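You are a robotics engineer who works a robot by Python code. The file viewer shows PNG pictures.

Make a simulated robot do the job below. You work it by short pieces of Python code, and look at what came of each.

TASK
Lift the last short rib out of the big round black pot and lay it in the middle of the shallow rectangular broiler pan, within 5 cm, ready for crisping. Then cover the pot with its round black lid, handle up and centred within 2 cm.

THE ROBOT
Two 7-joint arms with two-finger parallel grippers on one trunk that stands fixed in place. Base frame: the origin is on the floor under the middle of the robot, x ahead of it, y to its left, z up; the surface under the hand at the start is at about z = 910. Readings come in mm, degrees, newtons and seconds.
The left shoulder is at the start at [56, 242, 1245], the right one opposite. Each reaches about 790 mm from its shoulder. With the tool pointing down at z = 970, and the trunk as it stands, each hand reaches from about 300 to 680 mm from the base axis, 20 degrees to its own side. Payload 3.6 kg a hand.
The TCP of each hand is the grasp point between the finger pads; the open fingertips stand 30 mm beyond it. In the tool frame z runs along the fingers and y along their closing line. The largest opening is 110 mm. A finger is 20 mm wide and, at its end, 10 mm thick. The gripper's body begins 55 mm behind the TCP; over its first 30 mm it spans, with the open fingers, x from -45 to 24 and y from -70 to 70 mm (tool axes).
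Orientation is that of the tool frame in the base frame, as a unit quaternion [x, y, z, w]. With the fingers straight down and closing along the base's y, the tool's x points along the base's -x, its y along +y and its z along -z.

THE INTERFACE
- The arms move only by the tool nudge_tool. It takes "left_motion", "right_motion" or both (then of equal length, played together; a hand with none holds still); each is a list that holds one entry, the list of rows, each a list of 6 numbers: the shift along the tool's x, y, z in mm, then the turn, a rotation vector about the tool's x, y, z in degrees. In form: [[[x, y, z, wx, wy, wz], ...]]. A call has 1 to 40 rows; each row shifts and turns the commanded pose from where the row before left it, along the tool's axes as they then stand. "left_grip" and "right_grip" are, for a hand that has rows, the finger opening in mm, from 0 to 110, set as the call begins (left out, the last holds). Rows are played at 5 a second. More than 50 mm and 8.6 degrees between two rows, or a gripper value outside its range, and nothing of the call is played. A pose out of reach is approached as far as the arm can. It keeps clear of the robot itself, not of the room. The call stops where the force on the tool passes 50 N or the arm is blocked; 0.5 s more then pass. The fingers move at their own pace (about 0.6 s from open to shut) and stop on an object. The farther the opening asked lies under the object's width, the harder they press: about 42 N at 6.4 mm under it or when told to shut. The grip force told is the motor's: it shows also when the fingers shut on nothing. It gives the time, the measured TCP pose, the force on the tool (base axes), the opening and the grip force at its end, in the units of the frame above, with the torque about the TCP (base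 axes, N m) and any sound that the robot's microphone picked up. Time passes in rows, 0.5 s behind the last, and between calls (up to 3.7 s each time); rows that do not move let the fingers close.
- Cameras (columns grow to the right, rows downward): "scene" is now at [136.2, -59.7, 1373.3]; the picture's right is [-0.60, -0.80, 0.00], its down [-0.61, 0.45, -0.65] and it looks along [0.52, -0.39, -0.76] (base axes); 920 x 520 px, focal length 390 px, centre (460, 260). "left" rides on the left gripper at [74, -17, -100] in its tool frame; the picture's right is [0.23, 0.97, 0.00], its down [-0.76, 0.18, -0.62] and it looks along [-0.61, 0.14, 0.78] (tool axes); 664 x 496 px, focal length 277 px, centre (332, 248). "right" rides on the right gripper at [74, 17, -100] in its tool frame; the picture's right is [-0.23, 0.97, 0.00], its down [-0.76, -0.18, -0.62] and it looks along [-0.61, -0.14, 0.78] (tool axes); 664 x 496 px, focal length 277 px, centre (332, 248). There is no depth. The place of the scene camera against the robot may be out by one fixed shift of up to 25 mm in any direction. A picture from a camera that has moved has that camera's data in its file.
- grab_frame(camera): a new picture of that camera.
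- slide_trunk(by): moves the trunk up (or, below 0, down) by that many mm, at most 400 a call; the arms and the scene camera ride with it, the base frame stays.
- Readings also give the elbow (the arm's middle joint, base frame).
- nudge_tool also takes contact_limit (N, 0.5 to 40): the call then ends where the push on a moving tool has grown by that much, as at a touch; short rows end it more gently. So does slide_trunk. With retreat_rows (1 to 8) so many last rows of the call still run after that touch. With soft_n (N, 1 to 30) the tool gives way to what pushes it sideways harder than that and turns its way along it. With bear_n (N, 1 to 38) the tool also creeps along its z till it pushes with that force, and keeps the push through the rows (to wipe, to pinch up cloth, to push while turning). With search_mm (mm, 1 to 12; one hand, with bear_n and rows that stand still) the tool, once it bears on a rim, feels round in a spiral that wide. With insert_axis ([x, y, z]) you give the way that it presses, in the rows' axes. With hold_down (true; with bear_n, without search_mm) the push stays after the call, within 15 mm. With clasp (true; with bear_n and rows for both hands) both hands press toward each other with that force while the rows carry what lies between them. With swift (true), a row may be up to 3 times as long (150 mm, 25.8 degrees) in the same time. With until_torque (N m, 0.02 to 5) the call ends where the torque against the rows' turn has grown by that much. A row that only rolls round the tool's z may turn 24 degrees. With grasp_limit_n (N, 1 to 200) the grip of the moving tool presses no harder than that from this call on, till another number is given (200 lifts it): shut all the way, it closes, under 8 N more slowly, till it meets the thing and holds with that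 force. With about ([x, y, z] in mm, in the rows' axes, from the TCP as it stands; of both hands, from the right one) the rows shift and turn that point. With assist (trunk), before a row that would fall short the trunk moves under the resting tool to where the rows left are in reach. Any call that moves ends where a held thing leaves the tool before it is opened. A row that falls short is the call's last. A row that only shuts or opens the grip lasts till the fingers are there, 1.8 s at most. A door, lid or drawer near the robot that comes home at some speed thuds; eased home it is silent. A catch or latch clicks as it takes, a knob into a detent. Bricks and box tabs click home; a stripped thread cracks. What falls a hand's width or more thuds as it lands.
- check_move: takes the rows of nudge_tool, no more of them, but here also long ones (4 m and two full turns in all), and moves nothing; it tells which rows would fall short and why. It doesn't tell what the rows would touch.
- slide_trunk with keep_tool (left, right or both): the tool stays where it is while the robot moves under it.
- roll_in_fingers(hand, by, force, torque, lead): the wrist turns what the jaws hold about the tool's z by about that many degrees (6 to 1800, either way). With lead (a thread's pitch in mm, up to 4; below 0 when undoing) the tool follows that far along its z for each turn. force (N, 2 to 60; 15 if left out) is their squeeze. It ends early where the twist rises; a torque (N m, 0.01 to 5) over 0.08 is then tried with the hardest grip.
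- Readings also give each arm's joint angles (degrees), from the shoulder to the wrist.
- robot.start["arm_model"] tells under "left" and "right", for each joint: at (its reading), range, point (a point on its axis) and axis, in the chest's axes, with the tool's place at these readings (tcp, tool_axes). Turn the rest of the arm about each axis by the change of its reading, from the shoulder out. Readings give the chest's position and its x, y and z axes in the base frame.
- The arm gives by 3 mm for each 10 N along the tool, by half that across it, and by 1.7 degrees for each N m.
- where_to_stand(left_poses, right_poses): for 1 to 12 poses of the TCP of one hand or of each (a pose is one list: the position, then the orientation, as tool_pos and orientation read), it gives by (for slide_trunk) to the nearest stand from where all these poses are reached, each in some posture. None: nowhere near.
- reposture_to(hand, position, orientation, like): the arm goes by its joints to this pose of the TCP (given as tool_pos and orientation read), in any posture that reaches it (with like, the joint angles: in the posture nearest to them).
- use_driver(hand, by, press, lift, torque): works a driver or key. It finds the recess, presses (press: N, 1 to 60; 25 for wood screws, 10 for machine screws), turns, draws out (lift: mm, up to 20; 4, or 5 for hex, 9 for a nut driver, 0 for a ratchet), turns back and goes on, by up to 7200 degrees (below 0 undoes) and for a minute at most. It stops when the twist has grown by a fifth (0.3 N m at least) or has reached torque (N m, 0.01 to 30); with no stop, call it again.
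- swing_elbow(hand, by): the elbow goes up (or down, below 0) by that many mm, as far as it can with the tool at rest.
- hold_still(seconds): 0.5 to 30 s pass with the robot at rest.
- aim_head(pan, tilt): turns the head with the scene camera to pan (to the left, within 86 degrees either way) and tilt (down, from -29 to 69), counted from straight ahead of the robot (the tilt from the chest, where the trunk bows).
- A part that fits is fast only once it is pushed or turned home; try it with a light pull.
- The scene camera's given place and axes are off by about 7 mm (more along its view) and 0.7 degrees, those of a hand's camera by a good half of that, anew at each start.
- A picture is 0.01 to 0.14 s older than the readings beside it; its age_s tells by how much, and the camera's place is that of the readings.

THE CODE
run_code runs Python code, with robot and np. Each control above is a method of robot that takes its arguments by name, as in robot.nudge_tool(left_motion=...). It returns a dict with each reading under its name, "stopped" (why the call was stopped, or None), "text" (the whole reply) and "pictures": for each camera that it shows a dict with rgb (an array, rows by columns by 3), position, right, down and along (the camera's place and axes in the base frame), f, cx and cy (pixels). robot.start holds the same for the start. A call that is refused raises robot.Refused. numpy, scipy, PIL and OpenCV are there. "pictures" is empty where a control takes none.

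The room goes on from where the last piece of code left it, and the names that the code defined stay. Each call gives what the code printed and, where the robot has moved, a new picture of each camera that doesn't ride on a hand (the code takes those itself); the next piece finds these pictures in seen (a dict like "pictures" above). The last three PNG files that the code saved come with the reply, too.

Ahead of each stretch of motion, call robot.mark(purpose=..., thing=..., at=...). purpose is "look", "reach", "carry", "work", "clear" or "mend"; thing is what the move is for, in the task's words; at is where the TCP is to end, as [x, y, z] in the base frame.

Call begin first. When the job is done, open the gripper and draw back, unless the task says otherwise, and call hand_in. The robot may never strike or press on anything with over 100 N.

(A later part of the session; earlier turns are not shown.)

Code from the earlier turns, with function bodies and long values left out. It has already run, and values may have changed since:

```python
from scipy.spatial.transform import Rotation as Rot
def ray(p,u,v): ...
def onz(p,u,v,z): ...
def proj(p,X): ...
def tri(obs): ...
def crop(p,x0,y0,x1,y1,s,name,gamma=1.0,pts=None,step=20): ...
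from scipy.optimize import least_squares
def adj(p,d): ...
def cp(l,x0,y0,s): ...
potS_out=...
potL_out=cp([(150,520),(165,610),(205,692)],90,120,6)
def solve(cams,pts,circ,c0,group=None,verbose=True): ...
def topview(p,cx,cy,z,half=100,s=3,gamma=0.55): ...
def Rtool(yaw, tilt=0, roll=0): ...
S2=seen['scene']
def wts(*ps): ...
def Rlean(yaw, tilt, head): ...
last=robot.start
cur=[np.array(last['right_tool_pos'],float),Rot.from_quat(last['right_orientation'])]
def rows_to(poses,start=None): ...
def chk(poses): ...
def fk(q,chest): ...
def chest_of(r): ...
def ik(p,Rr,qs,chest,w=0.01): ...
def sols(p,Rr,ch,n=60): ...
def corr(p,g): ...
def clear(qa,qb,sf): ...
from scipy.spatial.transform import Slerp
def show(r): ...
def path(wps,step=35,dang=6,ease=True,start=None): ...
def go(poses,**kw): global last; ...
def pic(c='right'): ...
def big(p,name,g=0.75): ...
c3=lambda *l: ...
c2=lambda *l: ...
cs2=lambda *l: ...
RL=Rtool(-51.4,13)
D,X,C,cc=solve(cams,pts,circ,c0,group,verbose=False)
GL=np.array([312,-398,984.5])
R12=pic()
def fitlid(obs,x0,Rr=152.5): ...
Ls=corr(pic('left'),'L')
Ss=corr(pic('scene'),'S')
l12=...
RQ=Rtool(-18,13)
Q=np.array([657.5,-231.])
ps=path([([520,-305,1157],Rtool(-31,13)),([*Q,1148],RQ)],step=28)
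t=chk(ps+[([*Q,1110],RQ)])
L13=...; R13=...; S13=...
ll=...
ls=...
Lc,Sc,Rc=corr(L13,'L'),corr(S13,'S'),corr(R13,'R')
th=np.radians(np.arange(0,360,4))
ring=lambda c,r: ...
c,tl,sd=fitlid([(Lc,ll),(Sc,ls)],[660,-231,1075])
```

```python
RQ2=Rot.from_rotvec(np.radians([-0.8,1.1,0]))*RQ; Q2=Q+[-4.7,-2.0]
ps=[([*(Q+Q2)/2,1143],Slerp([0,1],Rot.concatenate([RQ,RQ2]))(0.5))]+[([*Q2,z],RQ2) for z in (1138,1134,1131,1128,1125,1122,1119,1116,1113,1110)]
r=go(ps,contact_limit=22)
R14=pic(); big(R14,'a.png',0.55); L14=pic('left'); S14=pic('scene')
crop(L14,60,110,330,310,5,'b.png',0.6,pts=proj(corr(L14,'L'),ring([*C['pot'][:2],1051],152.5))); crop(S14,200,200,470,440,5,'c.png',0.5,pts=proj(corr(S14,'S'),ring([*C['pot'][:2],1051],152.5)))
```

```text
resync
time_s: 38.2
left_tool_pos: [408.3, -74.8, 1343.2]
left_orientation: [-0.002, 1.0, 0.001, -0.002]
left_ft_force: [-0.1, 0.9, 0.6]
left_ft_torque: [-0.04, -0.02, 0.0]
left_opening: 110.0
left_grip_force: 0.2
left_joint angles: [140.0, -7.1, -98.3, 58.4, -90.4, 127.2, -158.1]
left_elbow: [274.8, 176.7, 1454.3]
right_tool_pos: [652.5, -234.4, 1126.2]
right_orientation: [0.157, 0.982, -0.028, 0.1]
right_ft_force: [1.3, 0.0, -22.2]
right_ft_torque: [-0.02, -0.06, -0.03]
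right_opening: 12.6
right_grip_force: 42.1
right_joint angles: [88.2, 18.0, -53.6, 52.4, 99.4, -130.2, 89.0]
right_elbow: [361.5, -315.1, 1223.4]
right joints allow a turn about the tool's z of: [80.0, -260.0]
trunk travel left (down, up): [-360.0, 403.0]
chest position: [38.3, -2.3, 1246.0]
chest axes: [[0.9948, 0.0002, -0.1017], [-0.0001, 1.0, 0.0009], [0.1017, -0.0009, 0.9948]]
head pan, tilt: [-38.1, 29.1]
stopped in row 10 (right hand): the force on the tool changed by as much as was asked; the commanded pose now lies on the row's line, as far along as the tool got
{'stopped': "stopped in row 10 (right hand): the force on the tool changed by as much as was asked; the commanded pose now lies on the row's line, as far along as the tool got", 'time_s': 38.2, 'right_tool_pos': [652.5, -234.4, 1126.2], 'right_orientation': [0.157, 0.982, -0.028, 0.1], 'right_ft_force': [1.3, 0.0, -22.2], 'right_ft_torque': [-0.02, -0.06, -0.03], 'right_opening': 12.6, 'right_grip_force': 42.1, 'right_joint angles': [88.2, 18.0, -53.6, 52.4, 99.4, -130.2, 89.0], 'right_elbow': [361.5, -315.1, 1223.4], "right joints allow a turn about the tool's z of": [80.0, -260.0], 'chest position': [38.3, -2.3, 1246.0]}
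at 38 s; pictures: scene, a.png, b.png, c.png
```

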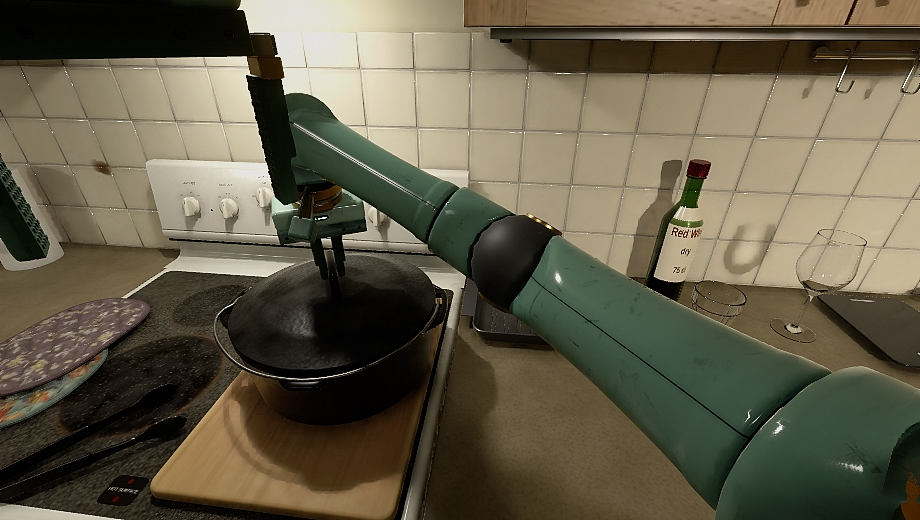

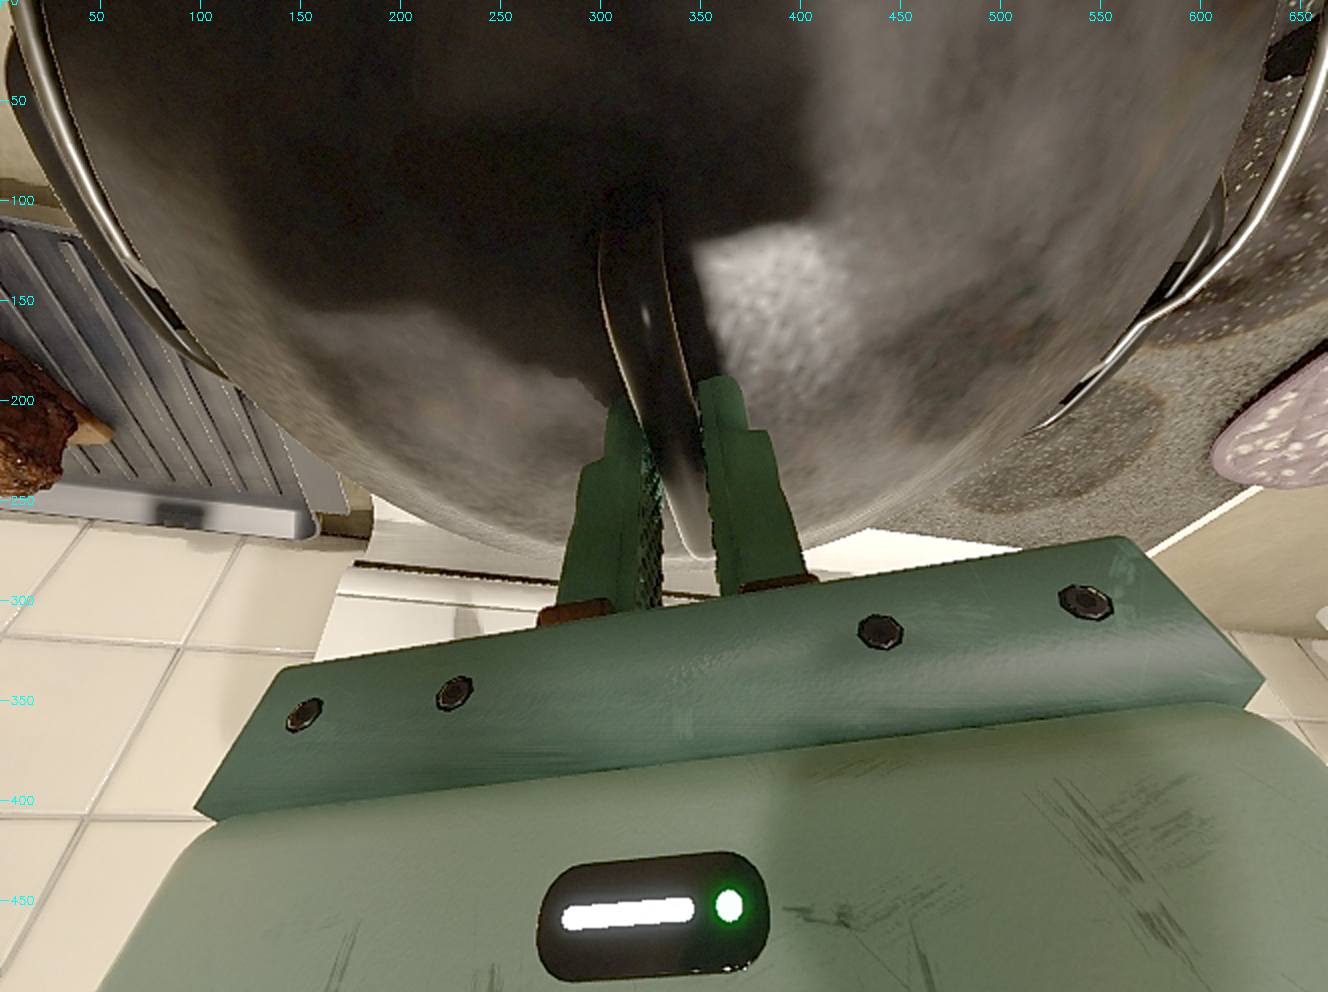

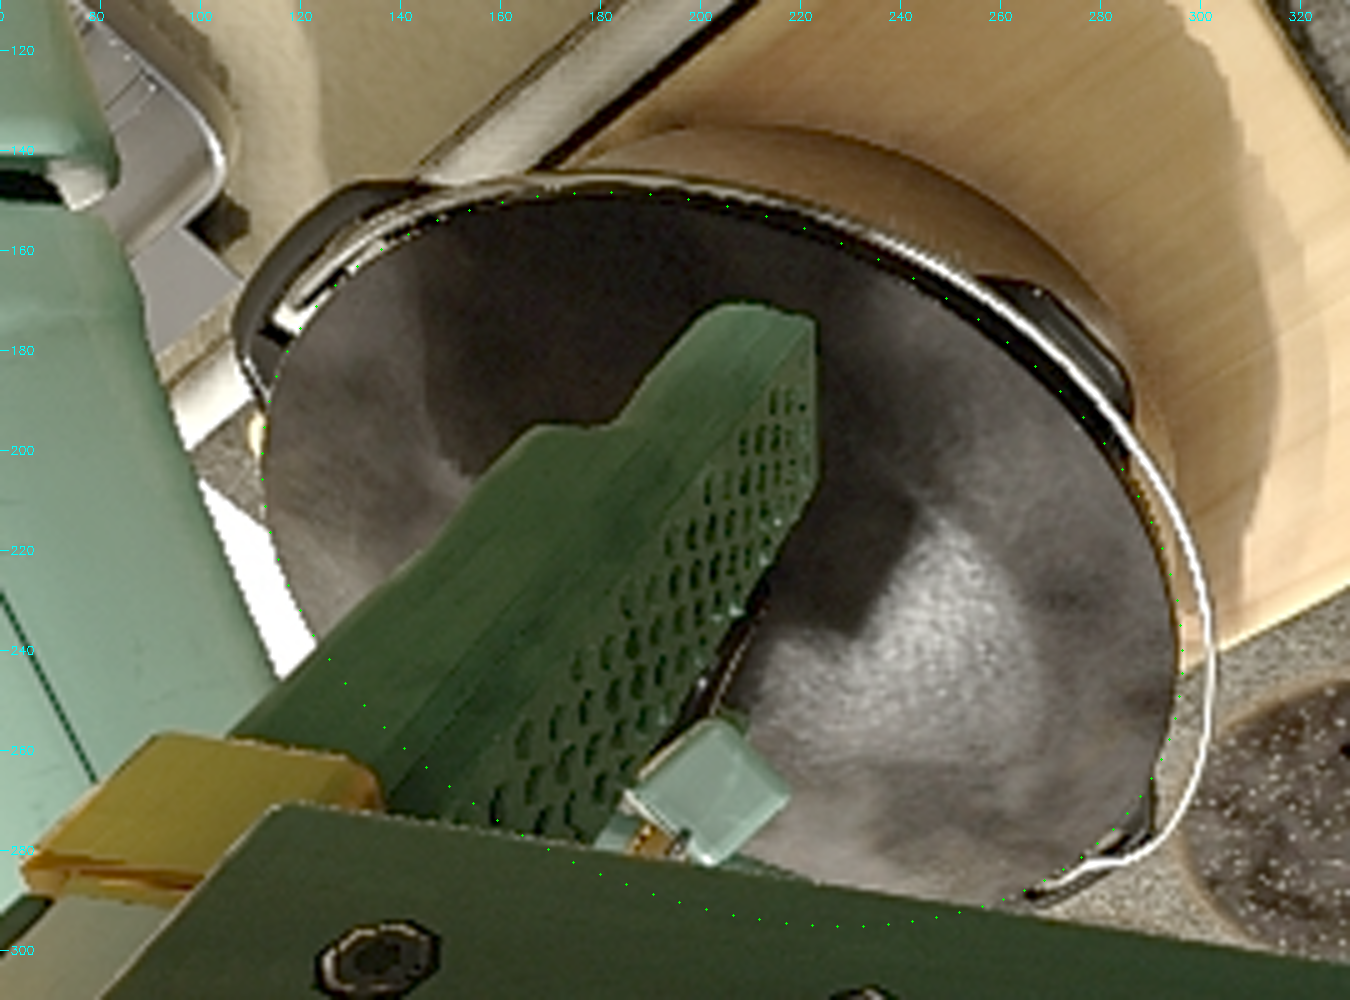

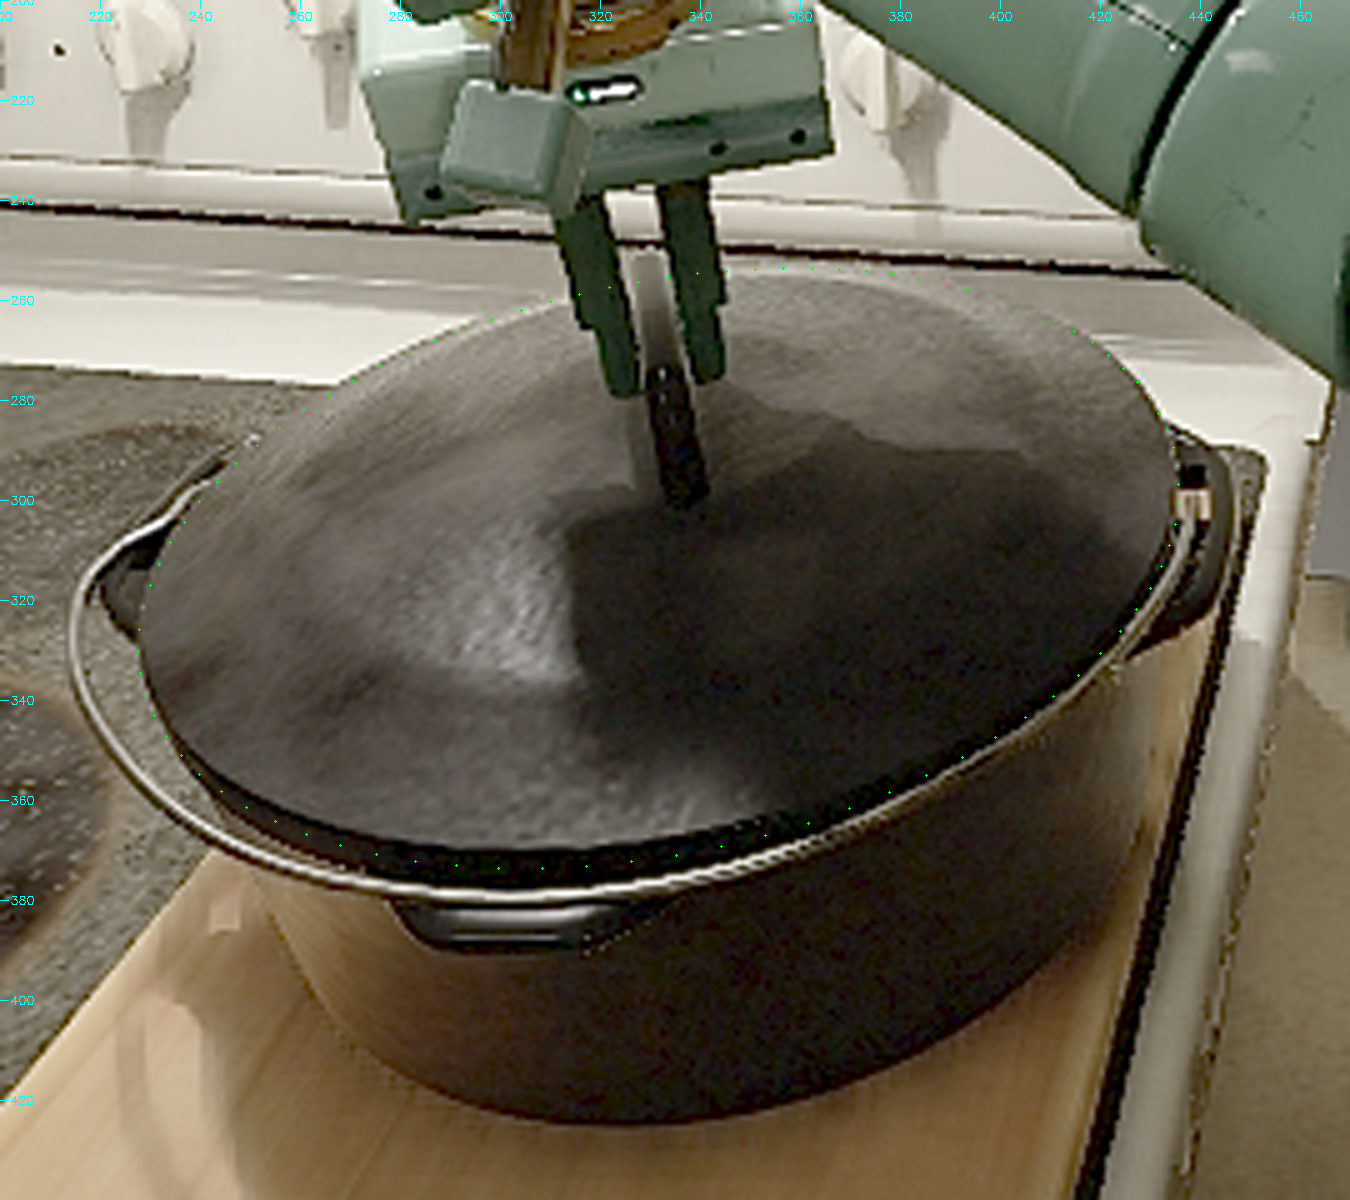

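```python
cur[:]=[np.array([*Q2,1126.2]),RQ2]
r=go([([*Q2,1123],RQ2),([*Q2,1120],RQ2)])
if r['right_ft_force'][2]>-14:
    robot.mark(purpose='clear',thing='round black lid',at=[450,-290,1185])
    p=np.array([*Q2,1120.])
    ps=[(p,RQ2)]*2+path([([640,-229,1168],RQ2),([570,-235,1187],Rtool(-18,15)),([450,-290,1185],Rtool(-18,18))],step=32,start=(p,RQ2))
    t=chk(ps); print(t)
    if t.startswith('every'): r=go(ps,right_grip=60)
R15=pic(); big(R15,'a.png',0.65); L15=pic('left'); S15=pic('scene')
crop(L15,60,110,330,310,5,'b.png',0.6,pts=proj(corr(L15,'L'),ring([*C['pot'][:2],1052],152.5))); crop(S15,200,200,470,440,5,'c.png',0.5,pts=proj(corr(S15,'S'),ring([*C['pot'][:2],1052],152.5)))
```

```text
{'stopped': None, 'time_s': 38.8, 'right_tool_pos': [652.3, -234.5, 1126.2], 'right_orientation': [0.157, 0.982, -0.027, 0.103], 'right_ft_force': [9.8, -3.4, -9.0], 'right_ft_torque': [-0.02, 0.09, -0.03], 'right_opening': 12.6, 'right_grip_force': 41.7, 'right_joint angles': [88.0, 18.2, -53.5, 52.9, 99.4, -130.2, 89.3], 'right_elbow': [359.8, -316.3, 1222.2], "right joints allow a turn about the tool's z of": [80.0, -260.0], 'chest position': [38.6, -2.4, 1246.4]}
every row is in reach
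{'stopped': None, 'time_s': 43.2, 'right_tool_pos': [449.9, -290.9, 1186.8], 'right_orientation': [0.154, 0.976, -0.023, 0.155], 'right_ft_force': [-0.1, -0.7, -0.5], 'right_ft_torque': [0.03, 0.03, -0.02], 'right_opening': 59.7, 'right_grip_force': 0.0, 'right_joint angles': [95.3, 58.0, -64.8, 117.5, 135.5, -137.5, 125.5], 'right_elbow': [243.5, -494.7, 1256.2], "right joints allow a turn about the tool's z of": [60.0, -310.0], 'chest position': [35.3, -0.5, 1245.6]}
at 43 s; pictures: scene, a.png, b.png, c.png
```

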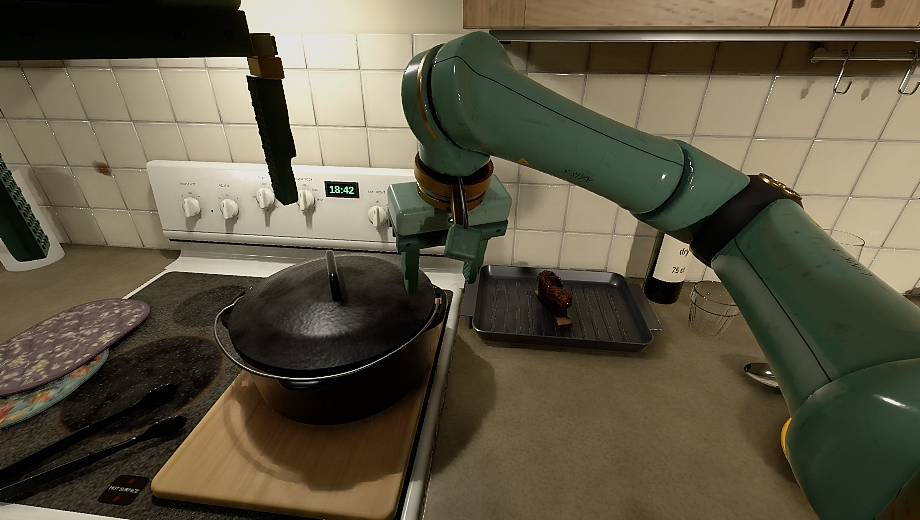

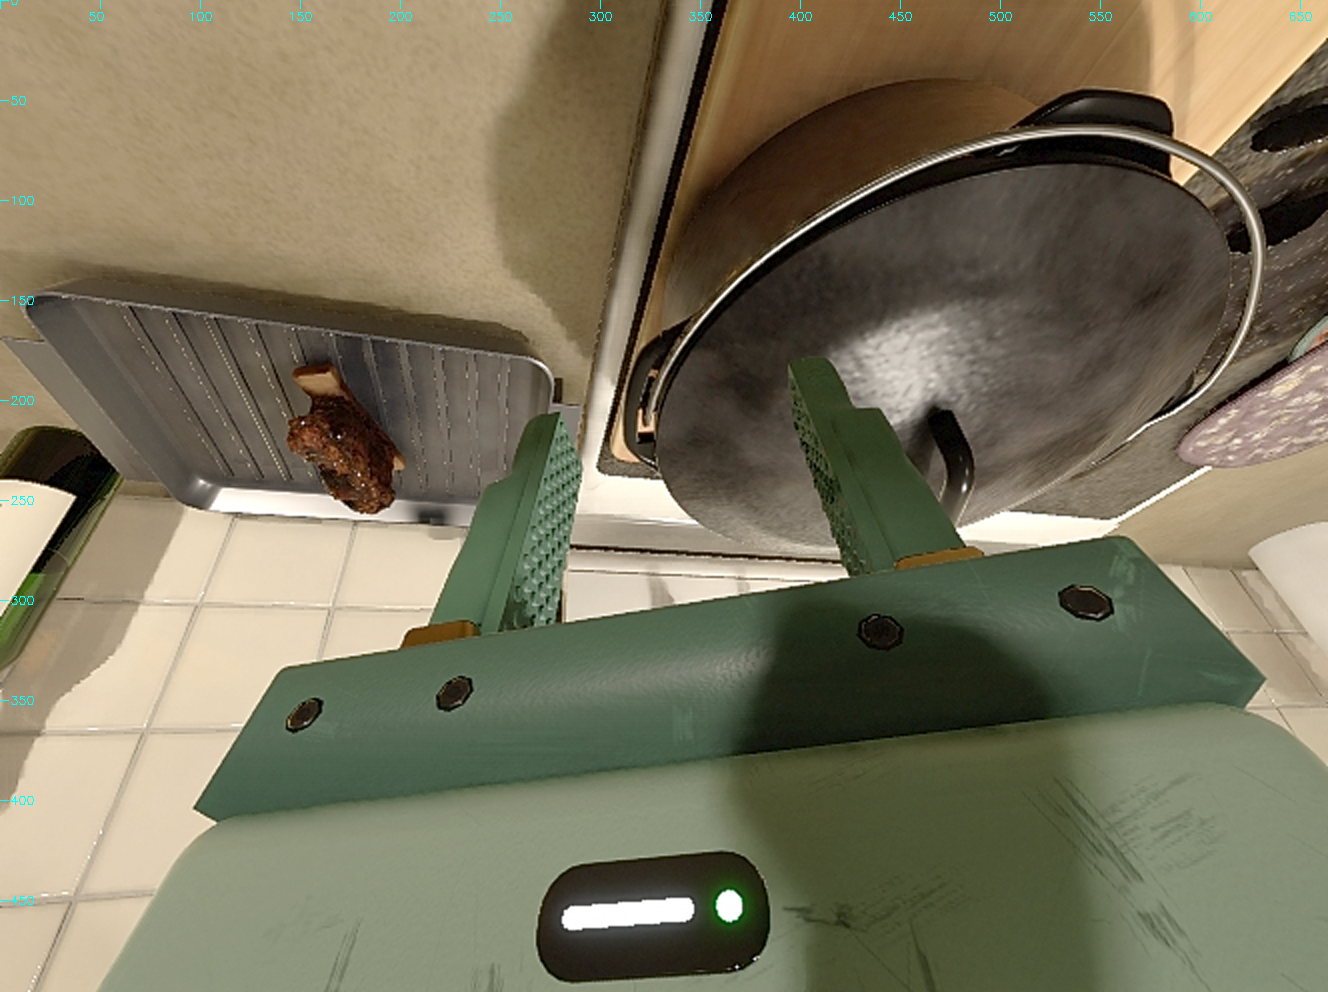

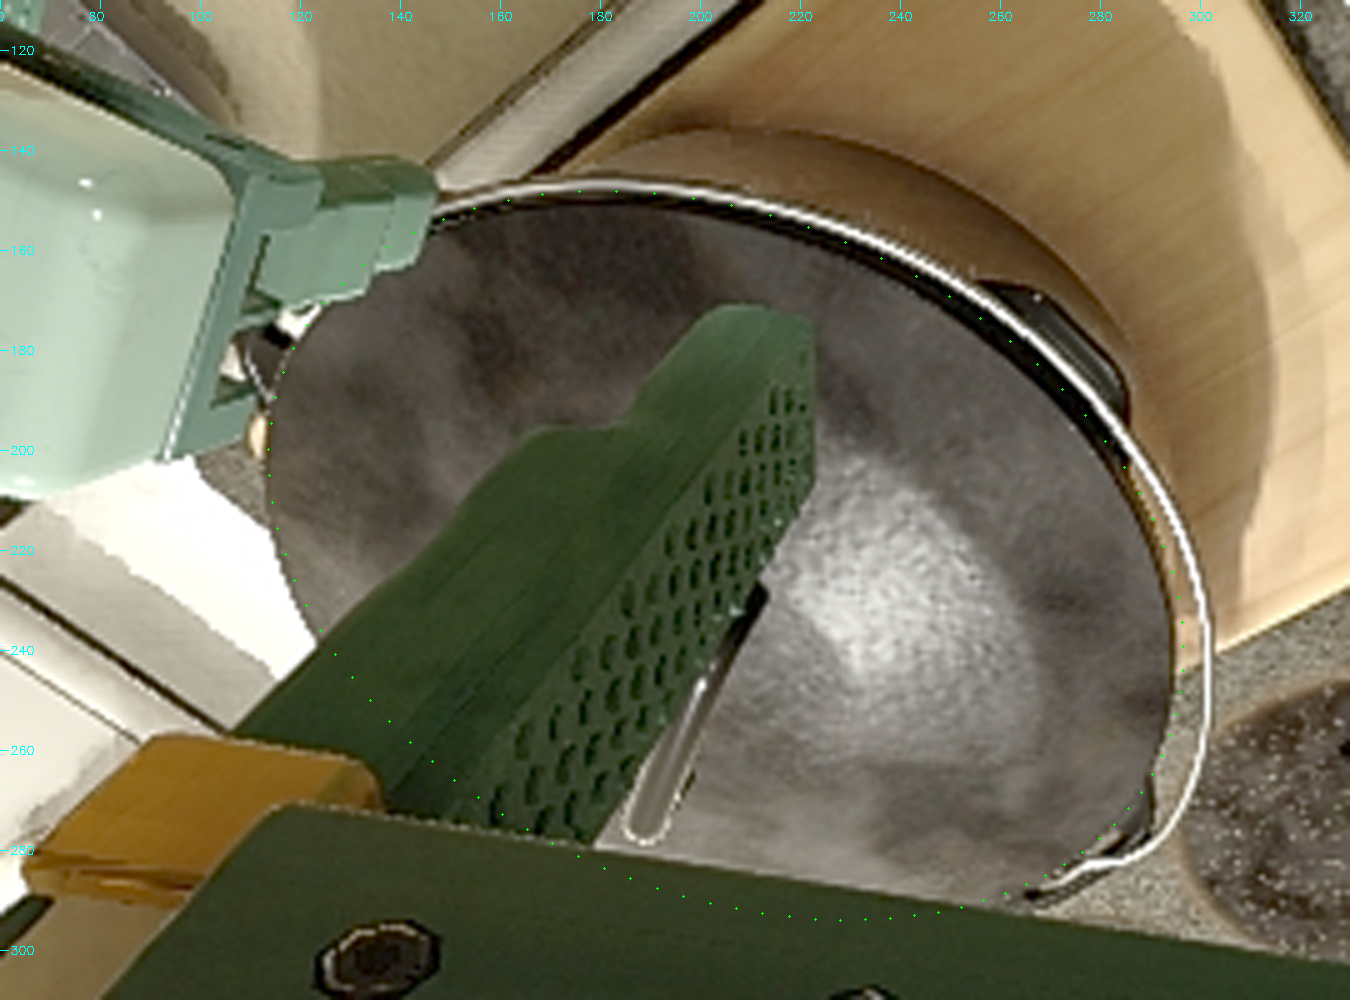

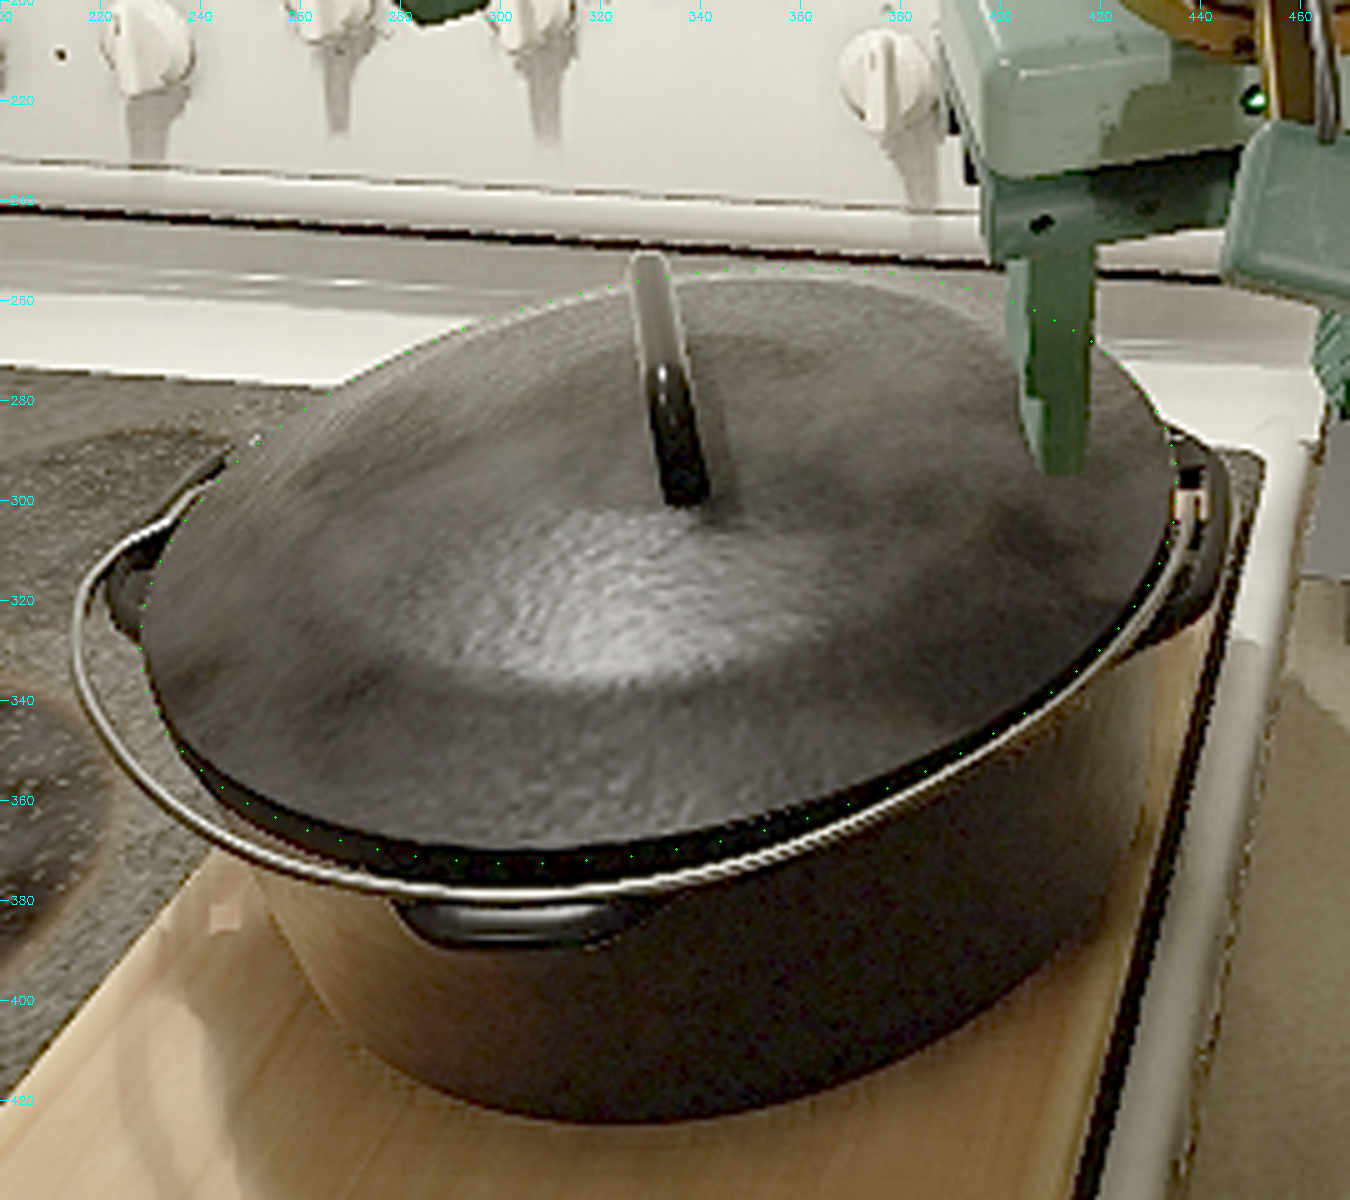

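```python
Lc,Sc,Rc=corr(L15,'L'),corr(S15,'S'),corr(R15,'R')
ll=cp([(310,630),(275,540),(267,430),(300,335),(450,228),(600,202),(750,222),(900,283),(1030,380),(1125,495),(1170,620),(1168,740),(1120,830)],60,110,5)
ls=cp([(143,640),(180,520),(300,412),(430,342),(165,720),(250,795),(400,842),(560,853),(720,833),(900,770),(1060,675),(1150,570),(1175,480),(1150,395)],200,200,5)
lr=cp([(657,450),(672,375),(740,298),(850,222),(960,178),(1070,163),(1160,175),(1215,215),(1230,280),(1205,355),(690,515)],0,0,2)
c,tl,sd=fitlid([(Lc,ll),(Sc,ls),(Rc,lr)],[660,-231,1052]); print('lid',c,tl,sd,'offset',np.linalg.norm(c[:2]-C['pot'][:2]).round(1))
pc=np.mean([X[k] for k in('pLN','pLF','pRN','pRF')],0)
a,b=onz(Rc,155.5,187,925),onz(Rc,195,234,925); print('bone ends',a,b,'pan',pc,'offset',np.linalg.norm(((a+b)/2-pc)[:2]).round(1))
big(S15,'a.png',0.8)
```

```text
lid [ 660.  -232.2 1052.6] [0.5 0. ] 1.34 offset 2.2
bone ends [ 491.2 -605.5  925. ] [ 600.1 -656.3  925. ] pan [ 549.6 -642.2  936.2] offset 12.0
at 43 s; pictures: a.png
```

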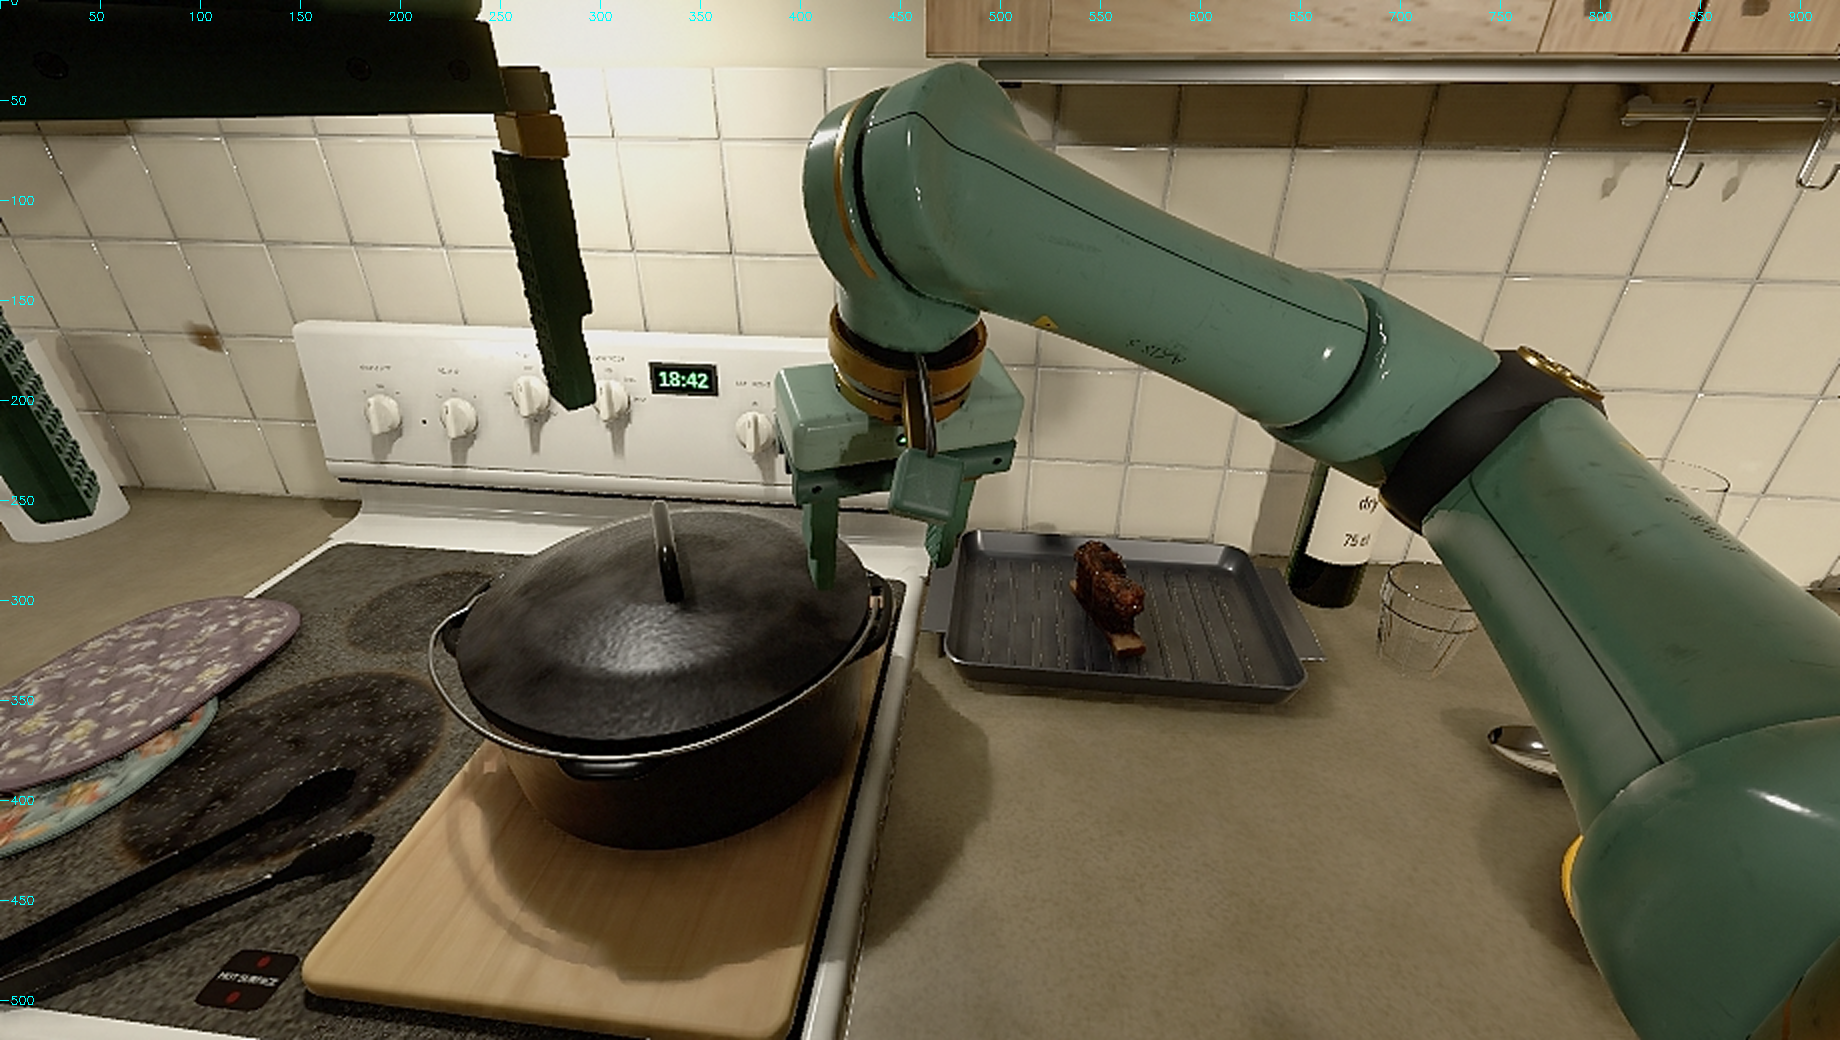

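Request:
hand_in()

```text
Handed in.
```

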